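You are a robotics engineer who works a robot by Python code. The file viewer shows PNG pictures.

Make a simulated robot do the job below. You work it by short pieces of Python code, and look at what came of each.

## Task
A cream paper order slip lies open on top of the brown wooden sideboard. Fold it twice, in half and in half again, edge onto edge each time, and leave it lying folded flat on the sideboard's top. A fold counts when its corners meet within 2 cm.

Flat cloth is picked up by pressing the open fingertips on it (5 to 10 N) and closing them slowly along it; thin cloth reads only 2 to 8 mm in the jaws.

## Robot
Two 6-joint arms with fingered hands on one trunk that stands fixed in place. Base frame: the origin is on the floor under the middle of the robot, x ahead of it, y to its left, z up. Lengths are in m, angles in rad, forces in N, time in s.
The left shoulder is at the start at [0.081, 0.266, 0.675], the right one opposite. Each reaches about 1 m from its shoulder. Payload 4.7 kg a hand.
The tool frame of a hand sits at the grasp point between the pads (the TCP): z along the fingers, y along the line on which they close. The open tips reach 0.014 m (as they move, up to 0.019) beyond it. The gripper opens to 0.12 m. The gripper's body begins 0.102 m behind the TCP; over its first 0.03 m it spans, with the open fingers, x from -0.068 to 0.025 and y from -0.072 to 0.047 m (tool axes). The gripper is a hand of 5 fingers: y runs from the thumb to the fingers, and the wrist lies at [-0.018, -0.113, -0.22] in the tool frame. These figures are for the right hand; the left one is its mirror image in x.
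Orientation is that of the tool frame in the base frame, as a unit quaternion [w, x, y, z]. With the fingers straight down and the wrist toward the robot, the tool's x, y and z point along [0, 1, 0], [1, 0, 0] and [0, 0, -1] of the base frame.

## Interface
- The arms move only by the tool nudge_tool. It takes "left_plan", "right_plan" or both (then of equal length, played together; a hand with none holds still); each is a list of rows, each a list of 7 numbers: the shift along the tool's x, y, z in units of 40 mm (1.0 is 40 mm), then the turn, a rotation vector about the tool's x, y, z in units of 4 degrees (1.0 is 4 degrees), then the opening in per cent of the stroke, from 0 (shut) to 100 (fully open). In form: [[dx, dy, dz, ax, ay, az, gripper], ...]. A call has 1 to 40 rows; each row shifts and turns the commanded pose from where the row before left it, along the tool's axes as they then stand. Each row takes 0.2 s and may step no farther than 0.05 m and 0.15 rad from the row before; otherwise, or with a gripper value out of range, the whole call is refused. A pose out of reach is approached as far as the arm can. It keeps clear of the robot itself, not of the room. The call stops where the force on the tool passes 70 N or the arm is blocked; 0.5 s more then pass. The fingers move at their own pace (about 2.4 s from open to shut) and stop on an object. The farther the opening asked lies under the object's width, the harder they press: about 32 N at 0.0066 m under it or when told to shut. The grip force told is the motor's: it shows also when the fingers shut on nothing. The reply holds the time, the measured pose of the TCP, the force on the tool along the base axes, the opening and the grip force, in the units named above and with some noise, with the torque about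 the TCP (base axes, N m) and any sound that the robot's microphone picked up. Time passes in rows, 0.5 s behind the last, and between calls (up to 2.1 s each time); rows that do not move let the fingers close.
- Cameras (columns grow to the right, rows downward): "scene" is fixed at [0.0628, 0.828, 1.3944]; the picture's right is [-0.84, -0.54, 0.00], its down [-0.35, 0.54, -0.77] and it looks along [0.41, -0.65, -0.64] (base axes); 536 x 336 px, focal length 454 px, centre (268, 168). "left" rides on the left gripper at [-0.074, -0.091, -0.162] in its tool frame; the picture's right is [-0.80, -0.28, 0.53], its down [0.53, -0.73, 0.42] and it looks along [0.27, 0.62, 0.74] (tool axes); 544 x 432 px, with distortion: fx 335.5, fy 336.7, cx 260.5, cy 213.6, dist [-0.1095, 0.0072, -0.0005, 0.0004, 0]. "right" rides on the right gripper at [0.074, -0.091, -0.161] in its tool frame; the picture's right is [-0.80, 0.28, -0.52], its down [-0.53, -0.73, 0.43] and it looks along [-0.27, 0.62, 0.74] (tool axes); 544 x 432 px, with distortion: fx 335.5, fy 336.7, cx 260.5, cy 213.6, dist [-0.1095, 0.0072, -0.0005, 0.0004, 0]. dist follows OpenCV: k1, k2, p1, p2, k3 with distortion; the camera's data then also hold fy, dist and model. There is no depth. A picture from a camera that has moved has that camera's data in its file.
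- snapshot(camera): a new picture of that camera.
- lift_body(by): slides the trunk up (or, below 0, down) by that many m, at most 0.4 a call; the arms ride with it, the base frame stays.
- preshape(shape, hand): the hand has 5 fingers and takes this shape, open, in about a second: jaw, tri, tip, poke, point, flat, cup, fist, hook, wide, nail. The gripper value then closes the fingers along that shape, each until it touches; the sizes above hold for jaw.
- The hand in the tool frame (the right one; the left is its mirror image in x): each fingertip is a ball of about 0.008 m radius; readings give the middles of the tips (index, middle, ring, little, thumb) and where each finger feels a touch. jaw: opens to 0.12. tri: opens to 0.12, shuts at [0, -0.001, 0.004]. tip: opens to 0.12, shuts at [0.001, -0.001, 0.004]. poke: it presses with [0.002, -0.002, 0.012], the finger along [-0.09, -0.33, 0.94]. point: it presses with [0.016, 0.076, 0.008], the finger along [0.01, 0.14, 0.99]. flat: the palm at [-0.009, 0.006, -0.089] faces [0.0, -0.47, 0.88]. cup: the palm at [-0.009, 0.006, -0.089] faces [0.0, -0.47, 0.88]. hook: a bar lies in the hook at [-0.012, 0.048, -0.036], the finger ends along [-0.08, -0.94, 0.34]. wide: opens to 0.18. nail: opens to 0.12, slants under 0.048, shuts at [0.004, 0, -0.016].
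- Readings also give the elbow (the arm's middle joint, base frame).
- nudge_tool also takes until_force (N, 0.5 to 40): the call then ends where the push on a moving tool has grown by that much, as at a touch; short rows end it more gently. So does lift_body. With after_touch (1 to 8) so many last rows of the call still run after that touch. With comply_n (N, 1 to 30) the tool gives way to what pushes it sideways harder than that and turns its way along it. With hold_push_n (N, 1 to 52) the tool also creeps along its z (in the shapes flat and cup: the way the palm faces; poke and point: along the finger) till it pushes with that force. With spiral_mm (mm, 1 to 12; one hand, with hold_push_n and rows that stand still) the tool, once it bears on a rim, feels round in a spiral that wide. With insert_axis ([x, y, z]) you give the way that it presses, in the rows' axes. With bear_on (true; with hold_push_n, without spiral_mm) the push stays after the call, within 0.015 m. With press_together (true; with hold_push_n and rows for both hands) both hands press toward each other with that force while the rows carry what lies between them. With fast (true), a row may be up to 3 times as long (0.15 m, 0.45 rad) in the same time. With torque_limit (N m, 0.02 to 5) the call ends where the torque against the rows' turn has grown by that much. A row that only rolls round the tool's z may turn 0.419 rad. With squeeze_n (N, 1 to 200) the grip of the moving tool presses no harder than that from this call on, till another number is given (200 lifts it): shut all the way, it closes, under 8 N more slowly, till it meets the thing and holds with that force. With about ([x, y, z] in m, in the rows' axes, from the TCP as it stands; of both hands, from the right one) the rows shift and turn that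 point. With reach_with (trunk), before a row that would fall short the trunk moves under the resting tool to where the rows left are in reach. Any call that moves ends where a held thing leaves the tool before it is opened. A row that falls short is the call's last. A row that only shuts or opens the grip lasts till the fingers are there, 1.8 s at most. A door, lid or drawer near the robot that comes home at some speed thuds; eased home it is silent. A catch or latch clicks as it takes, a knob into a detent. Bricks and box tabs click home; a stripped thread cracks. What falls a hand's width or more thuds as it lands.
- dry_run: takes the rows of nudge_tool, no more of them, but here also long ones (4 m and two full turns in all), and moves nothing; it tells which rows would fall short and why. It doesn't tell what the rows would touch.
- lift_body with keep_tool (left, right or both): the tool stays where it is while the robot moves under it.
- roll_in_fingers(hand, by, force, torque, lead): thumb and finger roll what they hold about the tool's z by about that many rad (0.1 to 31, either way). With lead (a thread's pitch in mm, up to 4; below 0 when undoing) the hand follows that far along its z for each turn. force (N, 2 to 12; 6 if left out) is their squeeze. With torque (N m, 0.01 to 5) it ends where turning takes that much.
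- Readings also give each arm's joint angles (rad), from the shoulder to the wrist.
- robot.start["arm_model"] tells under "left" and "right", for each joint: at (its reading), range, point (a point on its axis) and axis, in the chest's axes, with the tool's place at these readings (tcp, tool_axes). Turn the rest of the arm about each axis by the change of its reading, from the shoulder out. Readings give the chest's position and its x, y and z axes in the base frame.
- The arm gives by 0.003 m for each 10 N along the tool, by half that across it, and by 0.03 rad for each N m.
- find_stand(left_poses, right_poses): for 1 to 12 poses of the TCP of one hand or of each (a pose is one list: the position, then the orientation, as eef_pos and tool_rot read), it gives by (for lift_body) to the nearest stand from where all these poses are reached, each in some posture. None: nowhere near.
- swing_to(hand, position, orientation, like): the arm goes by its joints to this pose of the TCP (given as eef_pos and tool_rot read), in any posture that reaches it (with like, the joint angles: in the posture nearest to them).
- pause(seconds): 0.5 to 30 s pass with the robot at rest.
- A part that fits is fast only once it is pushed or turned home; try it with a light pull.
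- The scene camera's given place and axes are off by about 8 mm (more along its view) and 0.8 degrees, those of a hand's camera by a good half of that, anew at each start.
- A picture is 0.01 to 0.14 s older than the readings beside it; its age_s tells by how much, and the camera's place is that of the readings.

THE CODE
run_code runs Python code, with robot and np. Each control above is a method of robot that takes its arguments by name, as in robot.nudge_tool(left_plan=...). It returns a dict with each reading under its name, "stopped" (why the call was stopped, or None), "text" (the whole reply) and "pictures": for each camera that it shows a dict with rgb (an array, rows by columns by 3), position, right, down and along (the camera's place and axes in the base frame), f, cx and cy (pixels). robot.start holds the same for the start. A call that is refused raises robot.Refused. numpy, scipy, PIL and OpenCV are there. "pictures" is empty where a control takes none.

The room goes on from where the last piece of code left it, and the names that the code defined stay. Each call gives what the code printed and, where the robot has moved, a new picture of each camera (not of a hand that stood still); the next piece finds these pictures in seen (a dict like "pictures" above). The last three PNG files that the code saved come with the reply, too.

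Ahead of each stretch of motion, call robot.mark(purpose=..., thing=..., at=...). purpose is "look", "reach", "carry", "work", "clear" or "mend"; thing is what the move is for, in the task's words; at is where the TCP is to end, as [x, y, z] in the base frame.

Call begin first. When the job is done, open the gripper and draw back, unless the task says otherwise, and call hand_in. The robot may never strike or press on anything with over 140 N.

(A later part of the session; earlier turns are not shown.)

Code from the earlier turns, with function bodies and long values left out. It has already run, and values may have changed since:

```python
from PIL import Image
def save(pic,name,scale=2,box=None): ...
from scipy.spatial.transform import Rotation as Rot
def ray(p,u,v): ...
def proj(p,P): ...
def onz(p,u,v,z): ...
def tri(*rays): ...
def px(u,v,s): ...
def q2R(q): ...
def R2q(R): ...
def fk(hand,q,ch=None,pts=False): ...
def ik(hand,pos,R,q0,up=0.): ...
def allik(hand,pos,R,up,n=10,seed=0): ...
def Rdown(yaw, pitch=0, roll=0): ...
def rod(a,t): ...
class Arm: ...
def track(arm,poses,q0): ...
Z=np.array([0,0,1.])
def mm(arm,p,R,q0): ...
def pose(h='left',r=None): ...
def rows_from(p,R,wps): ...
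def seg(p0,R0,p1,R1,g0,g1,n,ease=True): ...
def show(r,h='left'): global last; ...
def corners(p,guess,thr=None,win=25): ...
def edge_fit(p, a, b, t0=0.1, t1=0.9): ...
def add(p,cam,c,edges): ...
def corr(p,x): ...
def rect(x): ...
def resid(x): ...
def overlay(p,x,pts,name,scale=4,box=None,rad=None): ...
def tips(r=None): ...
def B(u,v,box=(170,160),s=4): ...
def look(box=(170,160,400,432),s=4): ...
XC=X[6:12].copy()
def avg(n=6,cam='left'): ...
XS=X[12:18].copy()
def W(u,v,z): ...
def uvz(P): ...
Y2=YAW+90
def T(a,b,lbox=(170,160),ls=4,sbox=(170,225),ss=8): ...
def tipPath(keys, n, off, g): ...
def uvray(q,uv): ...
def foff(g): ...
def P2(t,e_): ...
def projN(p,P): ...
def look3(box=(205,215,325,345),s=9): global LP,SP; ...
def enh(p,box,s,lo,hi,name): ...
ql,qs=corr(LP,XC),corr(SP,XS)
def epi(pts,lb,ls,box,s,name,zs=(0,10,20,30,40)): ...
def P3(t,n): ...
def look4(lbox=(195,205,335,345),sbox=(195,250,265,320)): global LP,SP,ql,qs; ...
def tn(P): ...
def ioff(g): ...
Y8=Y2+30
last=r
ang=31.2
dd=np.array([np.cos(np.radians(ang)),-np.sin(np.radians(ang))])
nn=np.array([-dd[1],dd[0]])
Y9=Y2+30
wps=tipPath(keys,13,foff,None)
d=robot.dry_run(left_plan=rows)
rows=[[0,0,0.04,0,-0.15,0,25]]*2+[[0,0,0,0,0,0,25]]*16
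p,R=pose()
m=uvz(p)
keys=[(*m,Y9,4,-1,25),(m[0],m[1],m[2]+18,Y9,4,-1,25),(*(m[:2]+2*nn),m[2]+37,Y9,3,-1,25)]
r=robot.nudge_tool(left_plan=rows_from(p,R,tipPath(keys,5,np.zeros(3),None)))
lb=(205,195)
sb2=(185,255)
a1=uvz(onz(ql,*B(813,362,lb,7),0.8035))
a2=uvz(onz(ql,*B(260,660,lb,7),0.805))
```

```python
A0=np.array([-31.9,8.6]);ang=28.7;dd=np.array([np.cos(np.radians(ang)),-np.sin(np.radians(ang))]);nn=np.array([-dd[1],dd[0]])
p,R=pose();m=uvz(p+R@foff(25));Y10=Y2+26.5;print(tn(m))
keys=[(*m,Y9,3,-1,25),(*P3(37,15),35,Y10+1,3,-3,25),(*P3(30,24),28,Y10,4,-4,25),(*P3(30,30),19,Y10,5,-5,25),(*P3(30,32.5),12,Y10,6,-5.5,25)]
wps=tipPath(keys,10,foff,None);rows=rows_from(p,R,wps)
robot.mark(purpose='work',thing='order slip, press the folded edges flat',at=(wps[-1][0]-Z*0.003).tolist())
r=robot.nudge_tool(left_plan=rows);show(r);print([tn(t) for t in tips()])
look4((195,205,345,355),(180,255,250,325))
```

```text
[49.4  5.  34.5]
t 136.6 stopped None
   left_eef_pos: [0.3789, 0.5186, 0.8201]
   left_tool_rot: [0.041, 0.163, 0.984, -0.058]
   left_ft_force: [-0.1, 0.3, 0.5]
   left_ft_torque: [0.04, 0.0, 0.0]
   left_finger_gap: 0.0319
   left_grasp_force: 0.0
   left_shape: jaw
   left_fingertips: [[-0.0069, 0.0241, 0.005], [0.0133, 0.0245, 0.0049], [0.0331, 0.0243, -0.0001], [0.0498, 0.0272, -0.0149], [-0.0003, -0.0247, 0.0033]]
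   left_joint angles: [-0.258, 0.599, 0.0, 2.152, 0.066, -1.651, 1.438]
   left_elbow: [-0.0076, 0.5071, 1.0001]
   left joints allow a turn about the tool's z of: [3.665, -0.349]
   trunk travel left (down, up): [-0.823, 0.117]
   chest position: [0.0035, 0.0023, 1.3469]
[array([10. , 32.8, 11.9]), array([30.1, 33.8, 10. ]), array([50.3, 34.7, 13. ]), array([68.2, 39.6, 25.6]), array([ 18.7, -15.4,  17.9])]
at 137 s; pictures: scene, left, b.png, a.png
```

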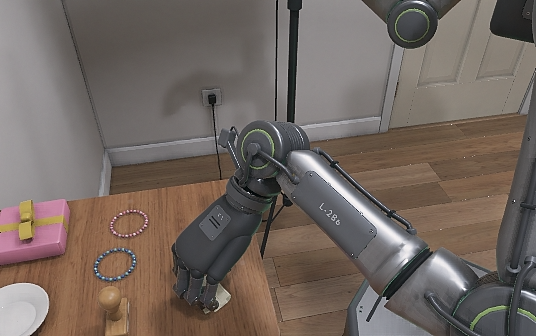

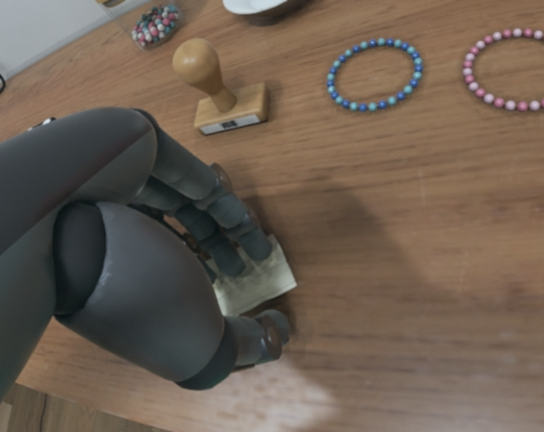

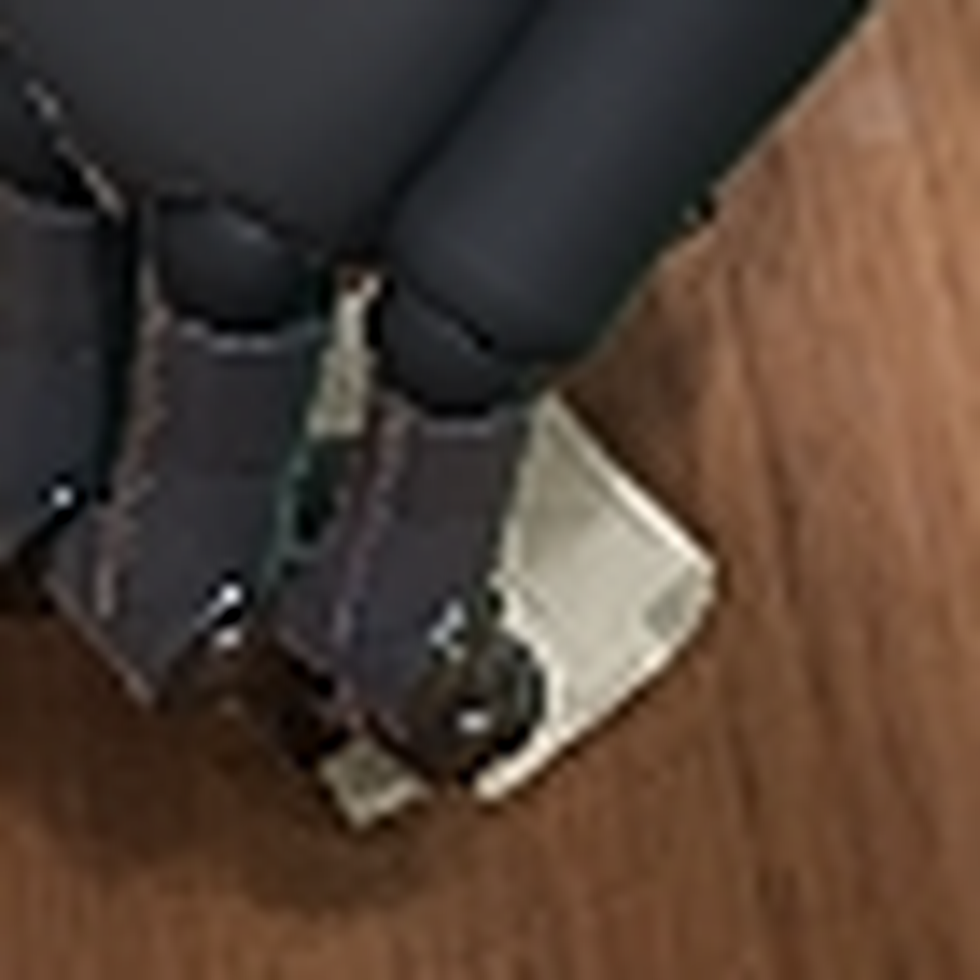

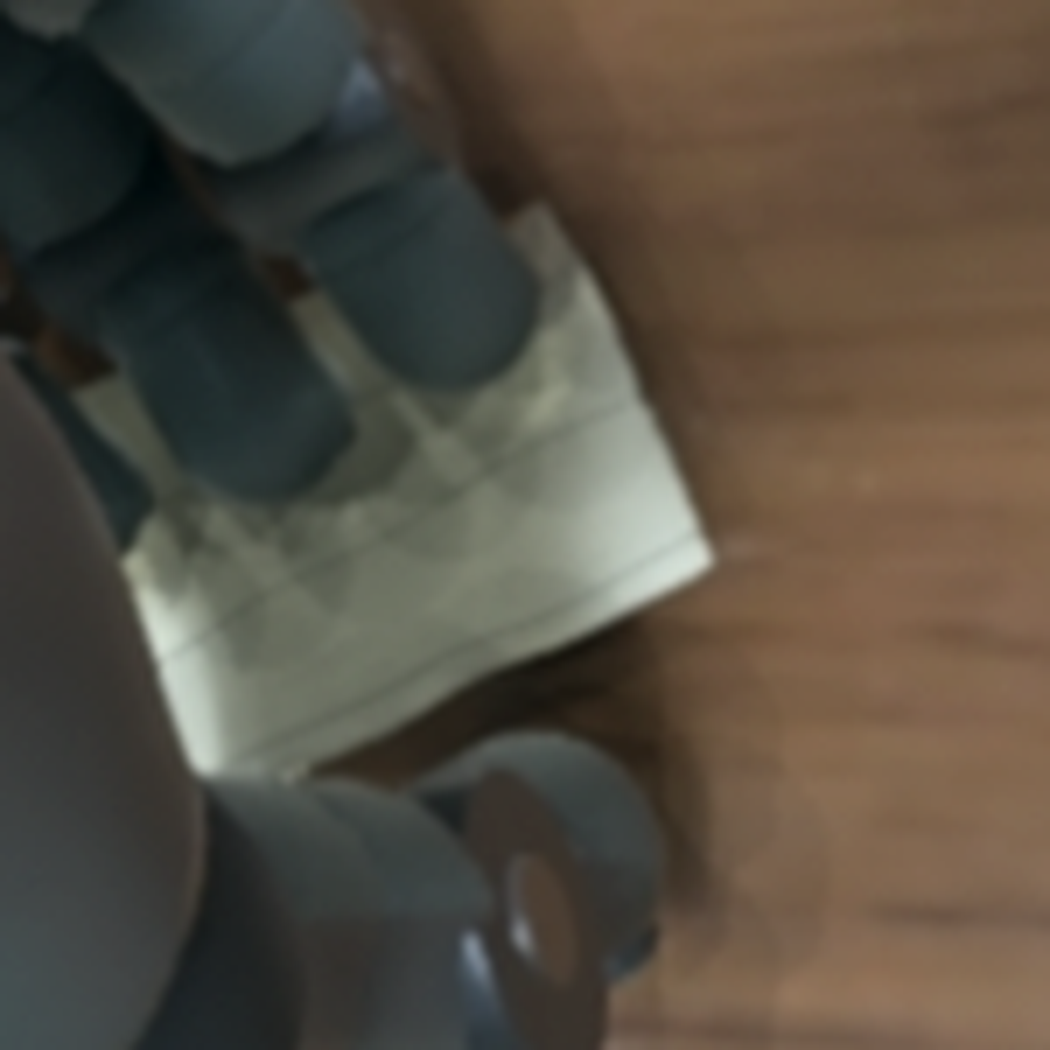

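```python
z0=[0,0,0,0,0,0,25]
rows=[[0,0,0.03,0,0.4,0,25]]*2+[[0,0,0,0,0.35,0,25]]*2+[z0]*16+[[0,0,0,0,-0.55,0,25]]*6+[z0]*14
r=robot.nudge_tool(left_plan=rows,hold_push_n=24,about=[0.0133,0.0245,0.013]);show(r);print([tn(t) for t in tips()])
enh(avg(4),(195,205,345,355),7,10,210,'c.png')
p,R=pose();m=uvz(p);e_=Rot.from_matrix(Rdown(Y10).T@R).as_euler('XYZ',degrees=True);print(e_)
keys=[(*m,Y10,e_[0],e_[1],25),(m[0]-0.5,m[1]-1,m[2]+20,Y10,5,e_[1]+1,25),(m[0]-2,m[1]-6,m[2]+50,Y10-10,2,-8,40),(m[0]-8,m[1]-6,m[2]+76,Y10-26,0,-6,62)]
wps=tipPath(keys,10,np.zeros(3),None);rows=rows_from(p,R,wps)
robot.mark(purpose='clear',thing='order slip, after pressing its edges',at=wps[-1][0].tolist())
r=robot.nudge_tool(left_plan=rows);show(r);print([uvz(t) for t in tips()])
look4((205,215,345,355),(180,255,250,325))
```

```text
t 145.0 stopped None
   left_eef_pos: [0.3783, 0.5197, 0.8193]
   left_tool_rot: [0.098, 0.16, 0.981, -0.055]
   left_ft_force: [-1.0, 2.1, 25.1]
   left_mean force: [-0.67, 4.15, 24.65]
   left_ft_torque: [0.73, 0.38, -0.08]
   left_finger_gap: 0.0318
   left_grasp_force: 0.1
   left_shape: jaw
   left_fingertips: [[-0.0061, 0.023, 0.0052], [0.0132, 0.023, 0.004], [0.0333, 0.0251, -0.0006], [0.0498, 0.0272, -0.0149], [-0.0003, -0.0247, 0.0033]]
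   left_touch: [-, [0.0178, 0.0211, 0.0137], [0.0373, 0.0236, 0.0094], -, -]
   left_joint angles: [-0.325, 0.609, 0.0, 2.161, 0.051, -1.497, 1.524]
   left_elbow: [-0.0378, 0.5064, 1.0082]
   left joints allow a turn about the tool's z of: [1.222, -0.698]
   trunk travel left (down, up): [-0.823, 0.117]
   chest position: [0.0015, 0.0004, 1.3465]
[array([11.3, 32.8, 12.3]), array([30.4, 33.3,  9.4]), array([50.9, 36.2,  9.5]), array([69.9, 39.8, 19.8]), array([ 19.2, -14.5,  16.5])]
[  4.3861 -12.1445  -0.0075]
t 147.6 stopped None
   left_eef_pos: [0.3785, 0.5091, 0.8853]
   left_tool_rot: [0.055, 0.381, 0.922, -0.033]
   left_ft_force: [-0.2, -0.1, 0.1]
   left_ft_torque: [0.02, 0.02, -0.03]
   left_finger_gap: 0.0709
   left_grasp_force: 0.0
   left_shape: jaw
   left_fingertips: [[-0.0066, 0.0448, 0.0041], [0.013, 0.0444, 0.0044], [0.0332, 0.0454, 0.0006], [0.0511, 0.0484, -0.0156], [0.0001, -0.0463, 0.003]]
   left_joint angles: [-0.363, 0.824, 0.0, 2.32, 0.244, -1.419, 1.255]
   left_elbow: [-0.039, 0.5781, 1.072]
   left joints allow a turn about the tool's z of: [3.142, -0.698]
   trunk travel left (down, up): [-0.823, 0.117]
   chest position: [0.0038, 0.0029, 1.3455]
[array([-24.4021,  46.0156,  79.7205]), array([-5.0029, 45.3842, 76.9482]), array([15.5243, 46.2178, 78.1397]), array([35.3613, 49.2962, 91.8825]), array([-18.4562, -45.1221,  81.6896])]
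at 148 s; pictures: scene, left, c.png, b.png, a.png
```

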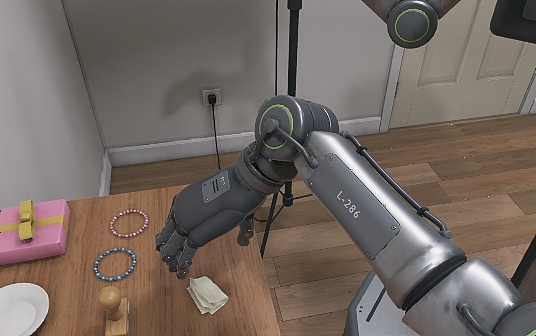

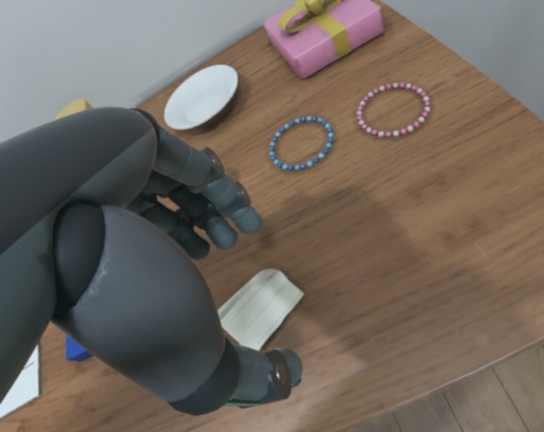

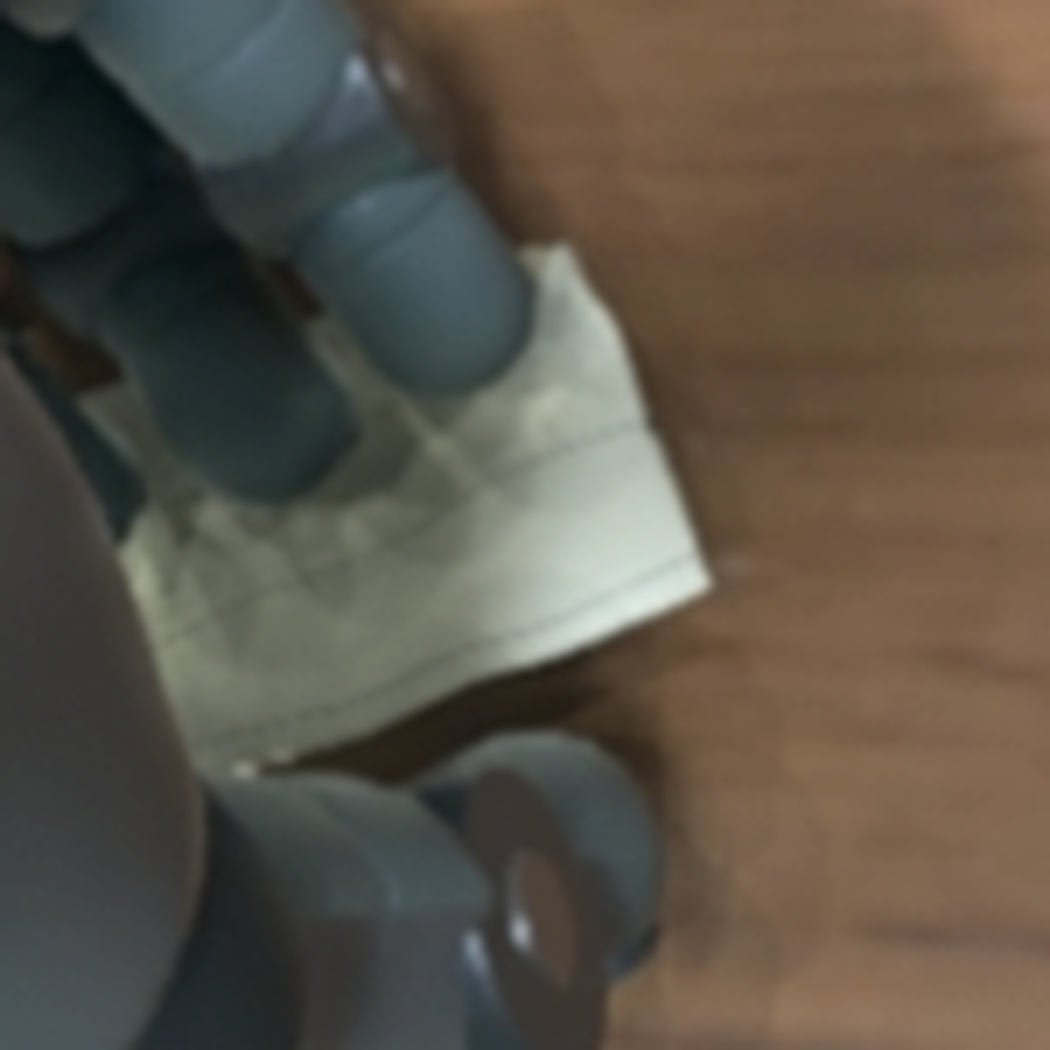

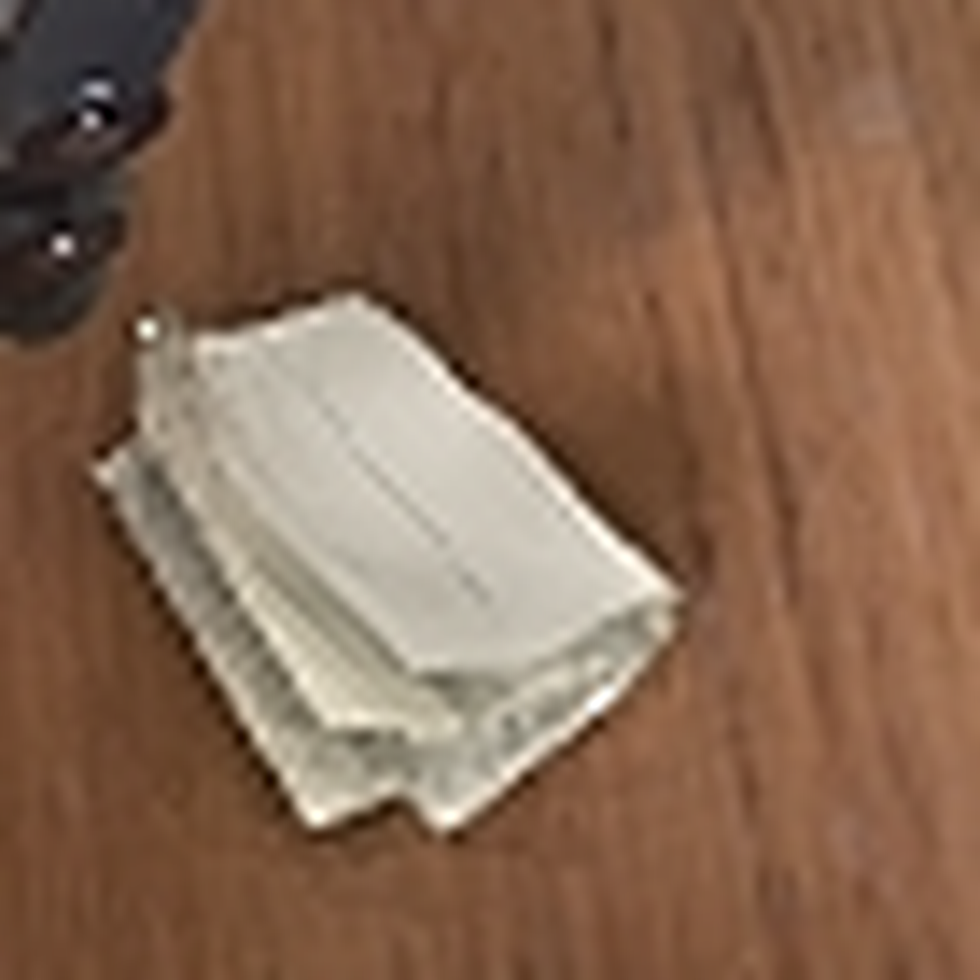

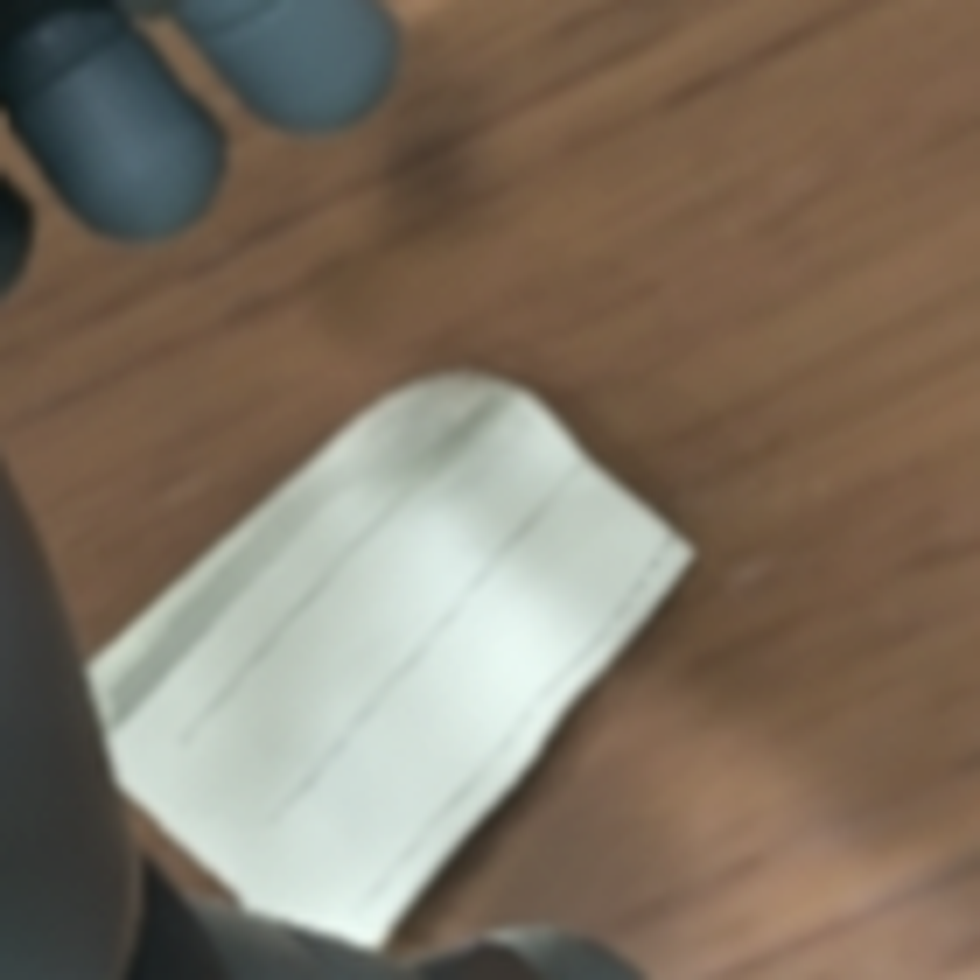

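```python
lb=(205,215);sb2=(180,255);SP=avg(24,'scene');LP=avg(10);ql,qs=corr(LP,XC),corr(SP,XS)
store={'t148':(LP,SP)}
for nme,a,b in (('apex-u',(695,550),(352,295)),('apex far',(382,950),(685,597)),('top -u',(465,368),(150,322)),('outer top',(118,780),(415,672)),('inner top',(87,672),(330,725)),('l2 end',(272,820),(490,605)),('l1 end',(183,742),(420,632))):
    print(nme,T(a,b,lb,7,sb2,14))
for nme,pt,zs in (('inner low',(315,830),(1,5,9)),('outer low',(445,834),(1,5,9)),('low -u',(95,472),(1,5))):
    print(nme,[uvz(onz(qs,*B(*pt,sb2,14),0.8015+z/1000)).round(1) for z in zs])
epi([(695,550),(585,460),(515,392),(465,368),(118,780),(87,672)],lb,7,(182,270,236,320),20,'b.png',zs=(0,10,20,30))
enh(SP,(182,270,236,320),20,110,220,'a.png')
```

```text
apex-u (array([-27.7,  17.5,   0.6]), np.float64(0.7))
apex far (array([ 20.8, -11.9,   2.5]), np.float64(3.0))
top -u (array([-14.4,  39.9,  19.7]), np.float64(1.3))
outer top (array([37.6, 14.6, 20.2]), np.float64(0.3))
inner top (array([39.7, 26.2, 18.5]), np.float64(2.2))
l2 end (array([24.9,  6.2, 11.5]), np.float64(0.0))
l1 end (array([30.4, 15. , 17.7]), np.float64(1.2))
inner low [array([41.4, 27.6,  1. ]), array([44. , 27.4,  5. ]), array([46.6, 27.3,  9. ])]
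outer low [array([44.7, 14.2,  1. ]), array([47.3, 14.1,  5. ]), array([49.9, 14. ,  9. ])]
low -u [array([-8.9, 47.3,  1. ]), array([-5.9, 47.1,  5. ])]
at 148 s; pictures: b.png, a.png
```

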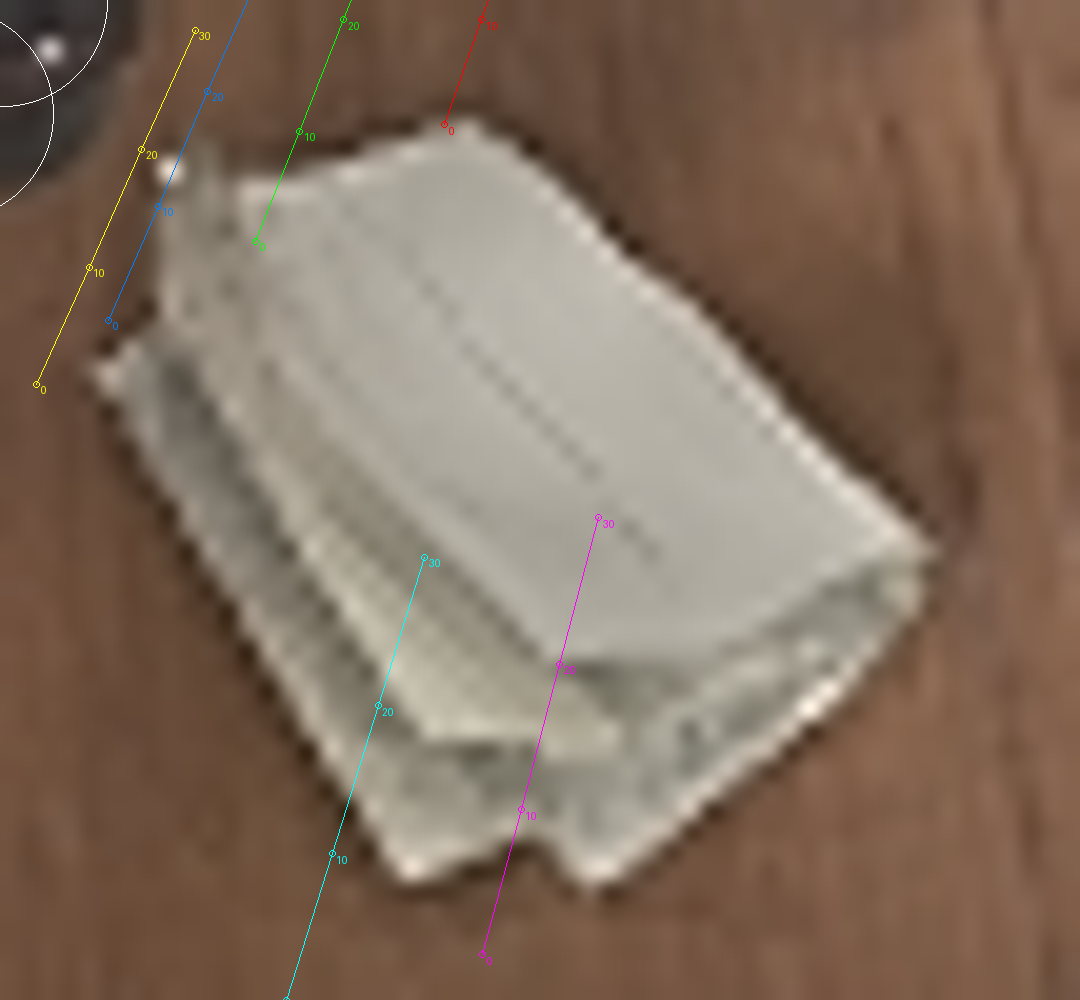

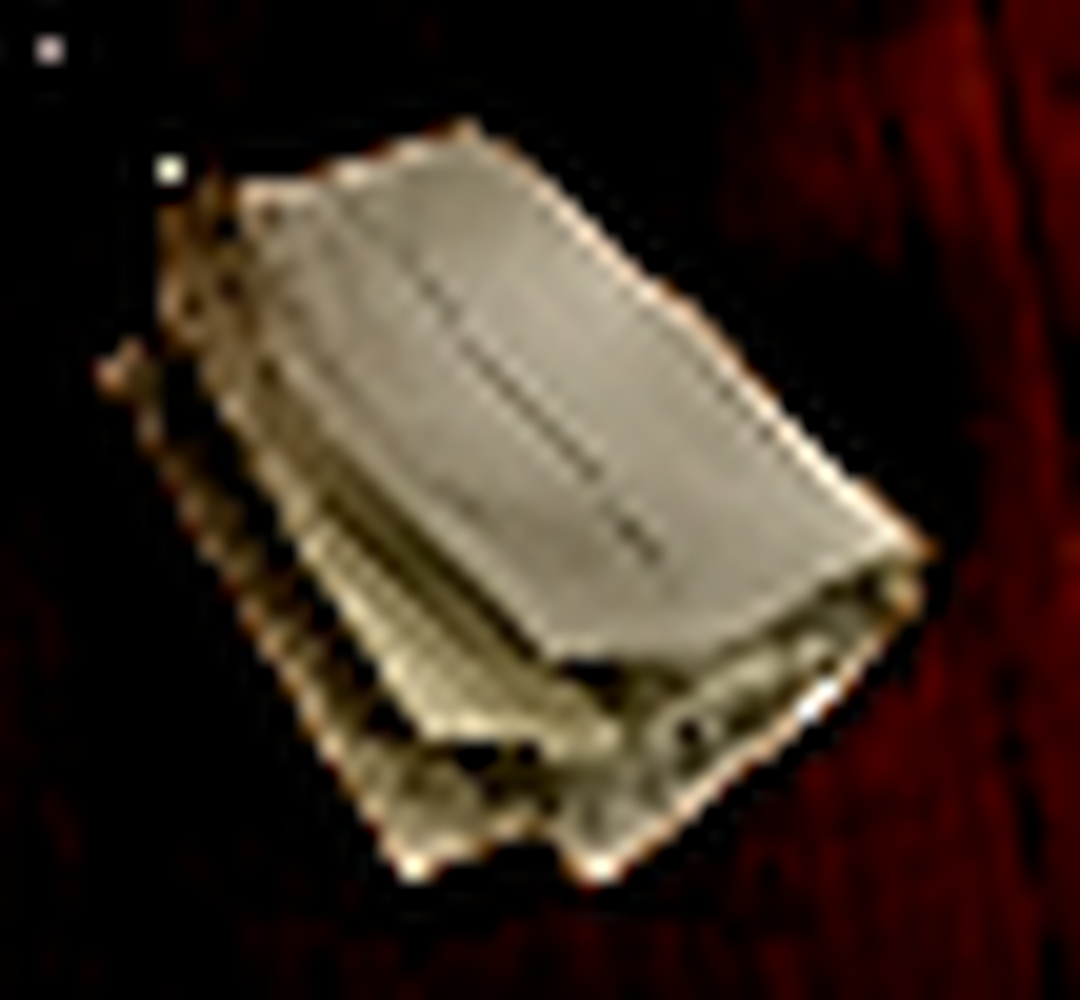

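```python
A0=np.array([-27.7,17.5]);ang=31.5;dd=np.array([np.cos(np.radians(ang)),-np.sin(np.radians(ang))]);nn=np.array([-dd[1],dd[0]])
# front edge, from this picture
print([uvz(onz(ql,*pt,0.8015)).round(1) for pt in ((345,428),(440,388),(540,341))])
p,R=pose();m=uvz(p+R@foff(62));Y11=Y2+30.5
keys=[(*m,Y10-26,0,-6,62),(*P3(27,26),58,Y11-14,2,-5,36),(*P3(30,21),36,Y11-2,4,-5,15),(*P3(30,27),23,Y11,5,-5,12.5),(*P3(30,32),14.5,Y11,5,-5,12.5),(*P3(30,33),11.5,Y11,5,-5,12.5)]
wps=tipPath(keys,15,foff,None);rows=rows_from(p,R,wps)
d=robot.dry_run(left_plan=rows);print(d['text'][:100])
if d['text'].startswith('every'):
    robot.mark(purpose='mend',thing='order slip, take the curl out of its upper side',at=wps[-1][0].tolist())
    r=robot.nudge_tool(left_plan=rows);show(r);print([tn(t) for t in tips()])
    look4((195,205,345,355),(175,255,245,325))
```

```text
[array([-20.4, -77.9,   0. ]), array([-85.2, -77.4,   0. ]), array([-151.8,  -78. ,    0. ])]
every row is in reach
left fingertips at the last pose, as now bent (base frame): [[0.403, 0.576, 0.
t 150.9 stopped None
   left_eef_pos: [0.3839, 0.5358, 0.8193]
   left_tool_rot: [0.037, 0.129, 0.99, -0.049]
   left_ft_force: [0.8, -0.5, 0.6]
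   left_ft_torque: [0.01, -0.01, 0.0]
   left_finger_gap: 0.0136
   left_grasp_force: 0.2
   left_shape: jaw
   left_fingertips: [[-0.0075, 0.0164, 0.0058], [0.0138, 0.0162, 0.0047], [0.0328, 0.0164, -0.0002], [0.0502, 0.0184, -0.0136], [0.0003, -0.0164, 0.0041]]
   left_joint angles: [-0.232, 0.614, 0.0, 2.114, 0.059, -1.679, 1.491]
   left_elbow: [0.004, 0.5128, 1.0036]
   left joints allow a turn about the tool's z of: [3.665, -0.349]
   trunk travel left (down, up): [-0.823, 0.117]
   chest position: [0.004, 0.0027, 1.3455]
[array([ 9.9, 34.3, 11.3]), array([31.3, 34.4, 10.5]), array([50.6, 35.2, 13.7]), array([69. , 38.6, 25.4]), array([18.5,  1.8, 15.1])]
at 151 s; pictures: scene, left, b.png, a.png
```

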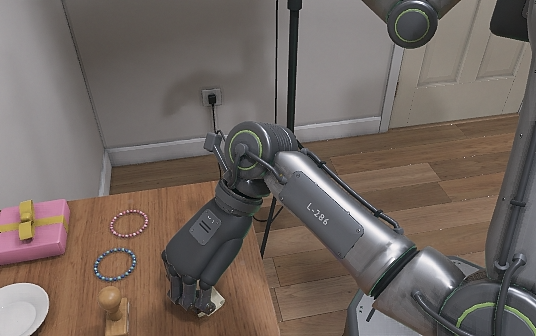

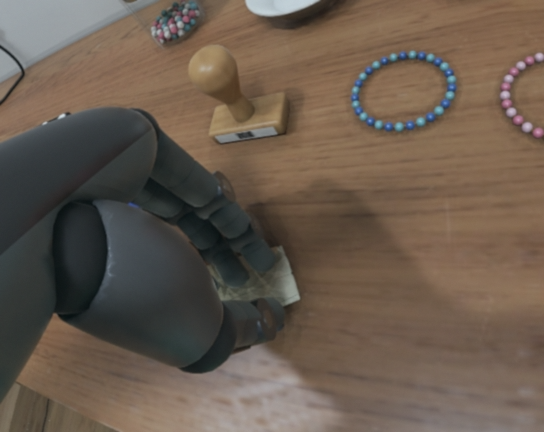

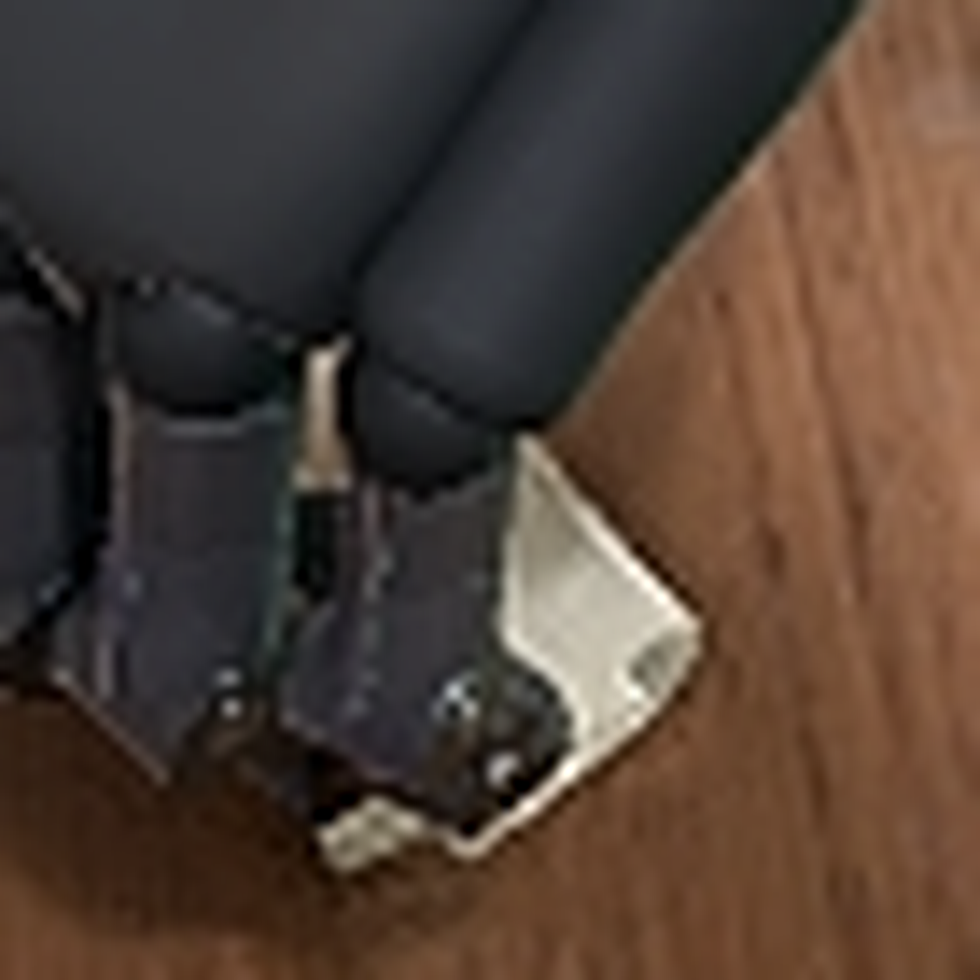

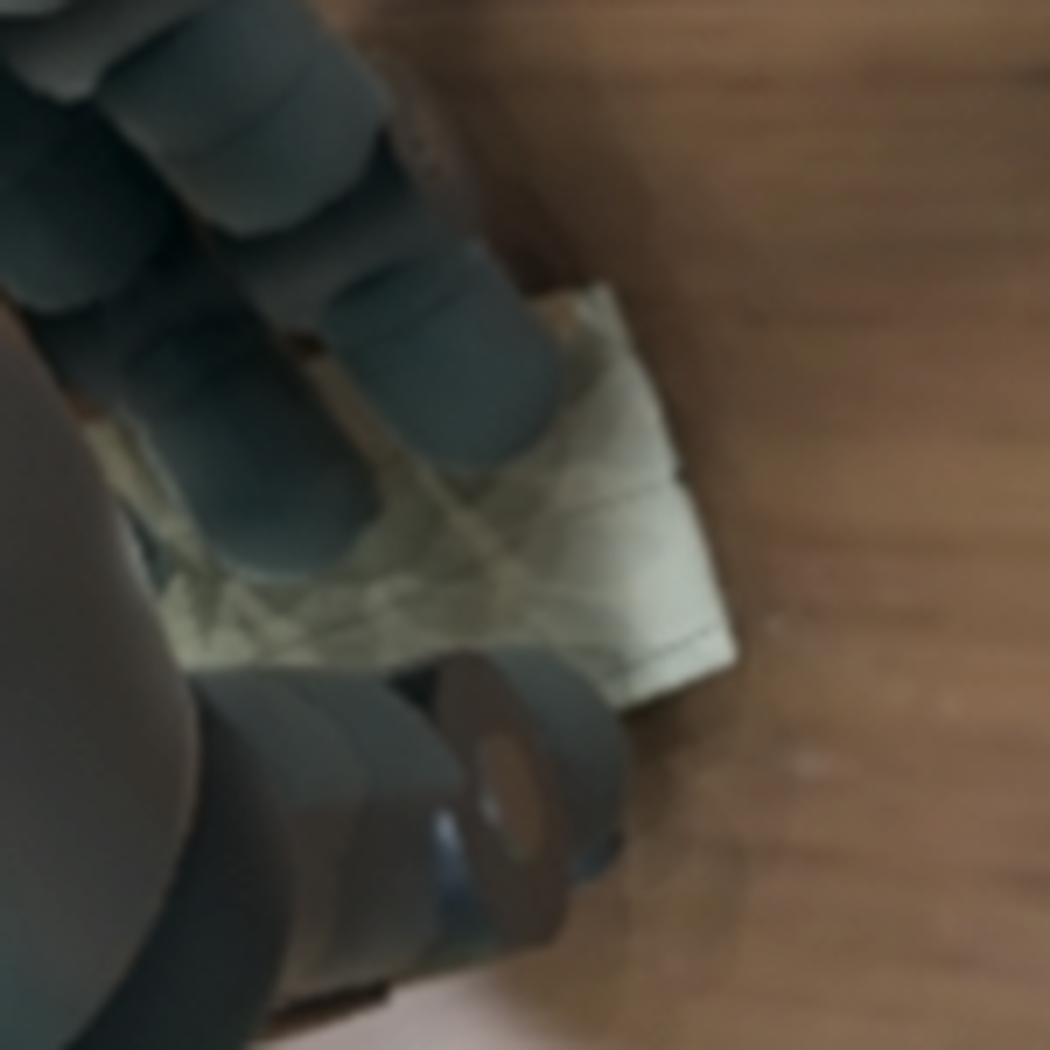

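```python
look4((150,150,390,390),(170,235,270,335))
enh(LP,(130,130,410,410),3.5,10,210,'a.png')
enh(SP,(160,220,290,336),8,20,220,'b.png')
Image.fromarray(SP['rgb']).resize((1072,672),Image.LANCZOS).save('c.png')
for t in tips(): print(np.round(uvz(t),1),tn(t))
```

```text
[-1.3 41.5 11.3] [ 9.9 34.3 11.3]
[16.9 30.5 10.5] [31.3 34.4 10.5]
[33.9 21.1 13.7] [50.6 35.2 13.7]
[51.3 14.4 25.4] [69.  38.6 25.4]
[-11.    9.4  15.1] [18.5  1.8 15.1]
at 151 s; pictures: a.png, b.png, c.png
```

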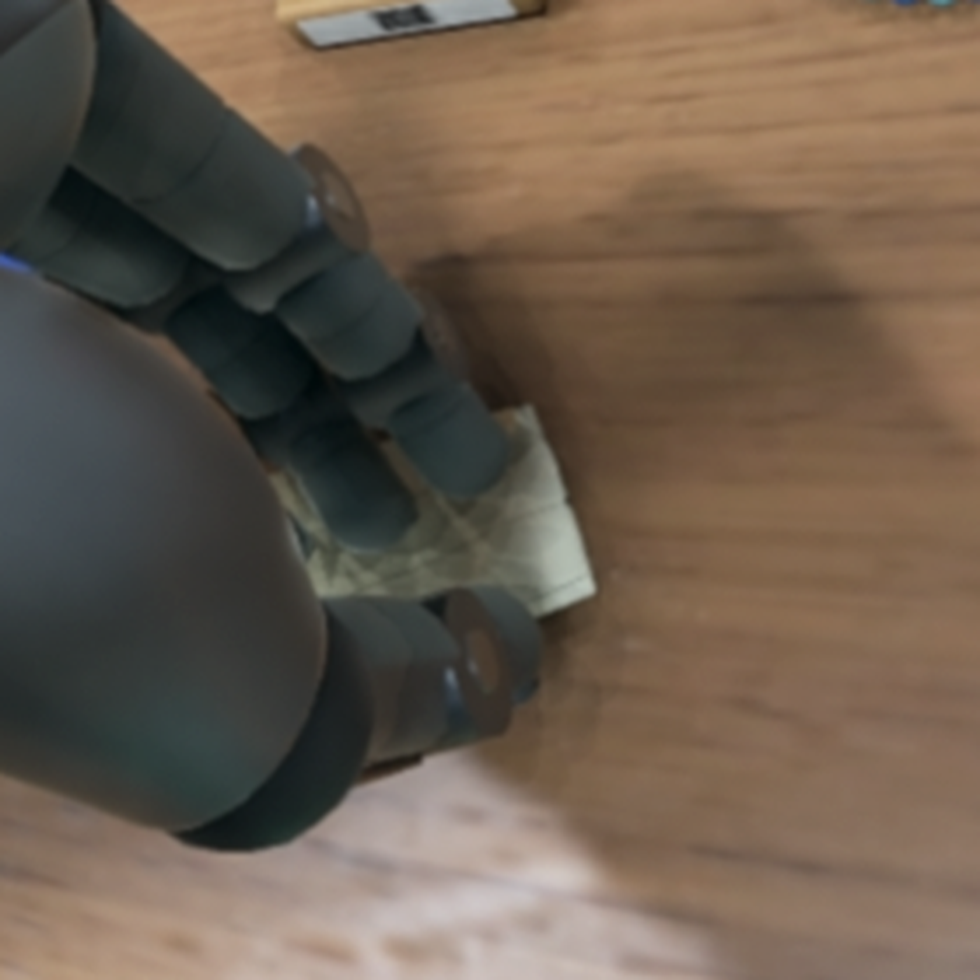

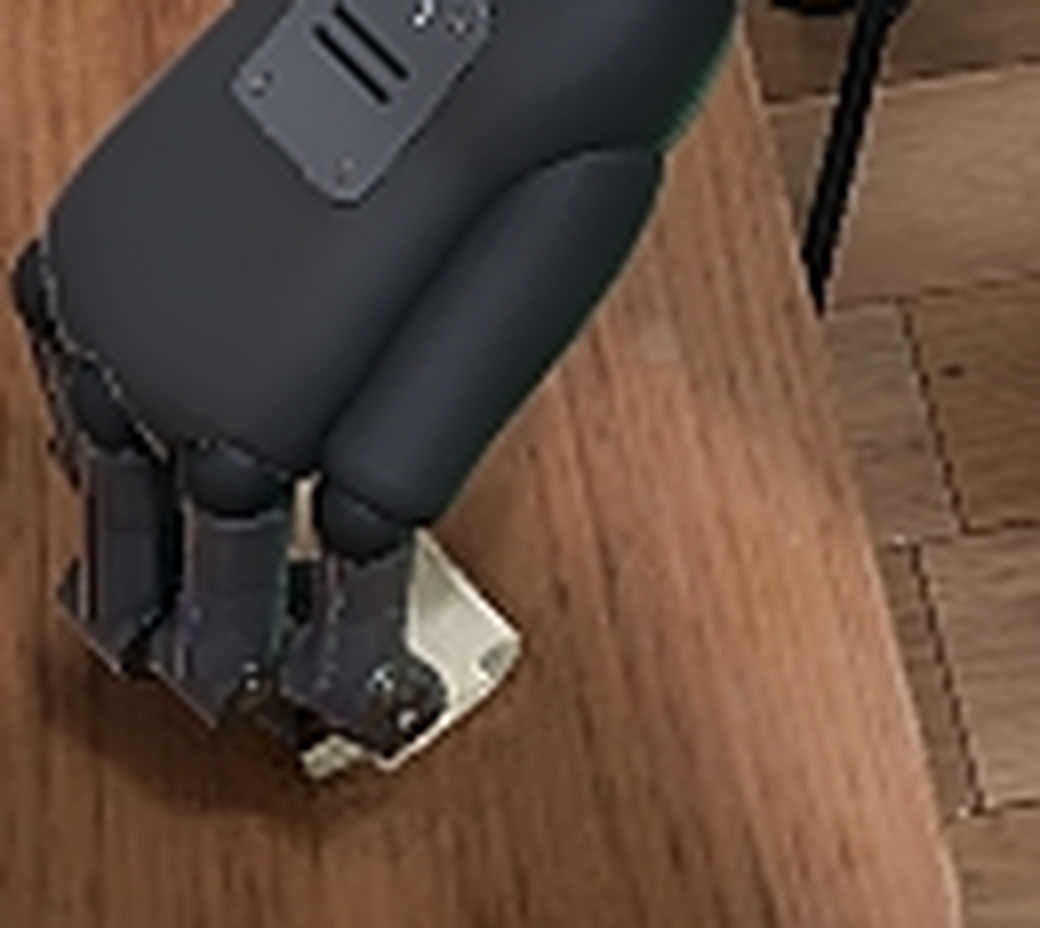

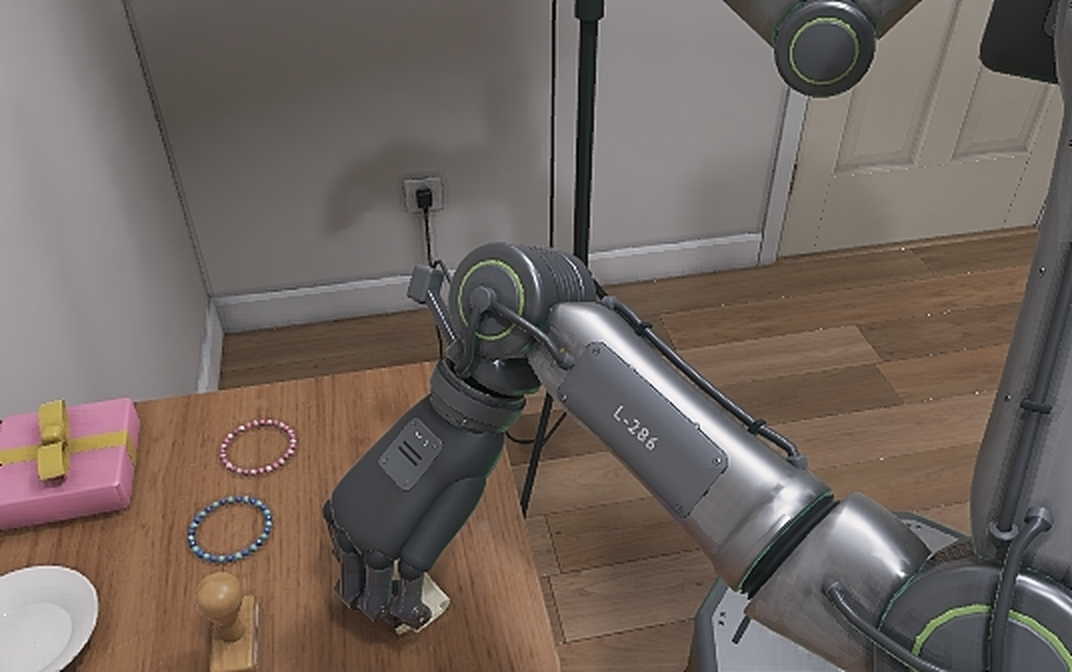

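```python
p,R=pose()
m=uvz(tips()[1]);print(m, foff(12.5))
offm=np.array(last['left_fingertips'][1])
Y11=Y2+30.5
keys=[(m[0],m[1],m[2],Y11,5,-5),(15,-10,m[2],Y2+14,4.5,-4),(12,-58,m[2],Y2-1,4,-4)]
wps=tipPath(keys,18,offm,12.5)
wps2=tipPath([(12,-58,m[2],Y2-1,4,-4),(12,-67,m[2],Y2-1,4,-4)],3,offm,12.5)+tipPath([(12,-67,m[2],Y2-1,4,-4),(12,-67,m[2],Y2-1,-25,-4)],8,offm,12.5)
rows=rows_from(p,R,wps+wps2)
print(np.round(rows[:2],2))
print(robot.dry_run(left_plan=rows)['text'])
```

```text
[16.9308 30.499  10.5342] [0.0135 0.0158 0.0043]
[[ 0.06 -0.1   0.    0.02  0.07  0.46 12.5 ]
 [ 0.06 -0.11  0.01  0.03  0.08  0.47 12.5 ]]
every row is in reach
left fingertips at the last pose, as now bent (base frame): [[0.324, 0.467, 0.813], [0.31, 0.482, 0.812], [0.296, 0.496, 0.815], [0.281, 0.506, 0.828], [0.297, 0.451, 0.799]]
at 151 s; pictures: scene
```

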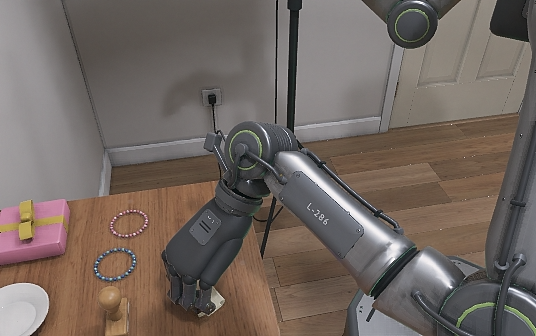

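```python
p,R=pose()
robot.mark(purpose='mend',thing='cream paper order slip',at=[float(x) for x in wps[-1][0]])
rows=[[0,0,0,0,0,0,12.5]]*3+rows_from(p,R,wps)
r=robot.nudge_tool(left_plan=rows,hold_push_n=4)
show(r)
for t in tips(): print(np.round(uvz(t),1))
look4()
enh(LP,(130,130,410,410),3.5,10,210,'a.png')
enh(SP,(200,220,330,336),8,20,220,'b.png')
```

```text
t 155.7 stopped None
   left_eef_pos: [0.3134, 0.4672, 0.8167]
   left_tool_rot: [0.019, 0.392, 0.918, -0.047]
   left_ft_force: [1.0, 0.3, 1.9]
   left_ft_torque: [0.03, 0.01, -0.04]
   left_finger_gap: 0.014
   left_grasp_force: 0.1
   left_shape: jaw
   left_fingertips: [[-0.0066, 0.0152, 0.0049], [0.0137, 0.0165, 0.005], [0.0328, 0.0164, -0.0002], [0.0502, 0.0184, -0.0136], [0.0003, -0.0164, 0.0041]]
   left_joint angles: [-0.482, 0.559, 0.0, 2.302, 0.084, -1.368, 1.03]
   left_elbow: [-0.101, 0.4813, 1.0179]
   left joints allow a turn about the tool's z of: [3.142, -0.698]
   trunk travel left (down, up): [-0.823, 0.117]
   chest position: [0.0029, 0.0025, 1.3466]
[ -9.2 -59.8   9.7]
[ 11.  -58.3   8.1]
[ 30.5 -57.9  11.9]
[ 48.7 -54.7  23.8]
[ -1.7 -91.2  12.3]
at 156 s; pictures: scene, left, a.png, b.png
```

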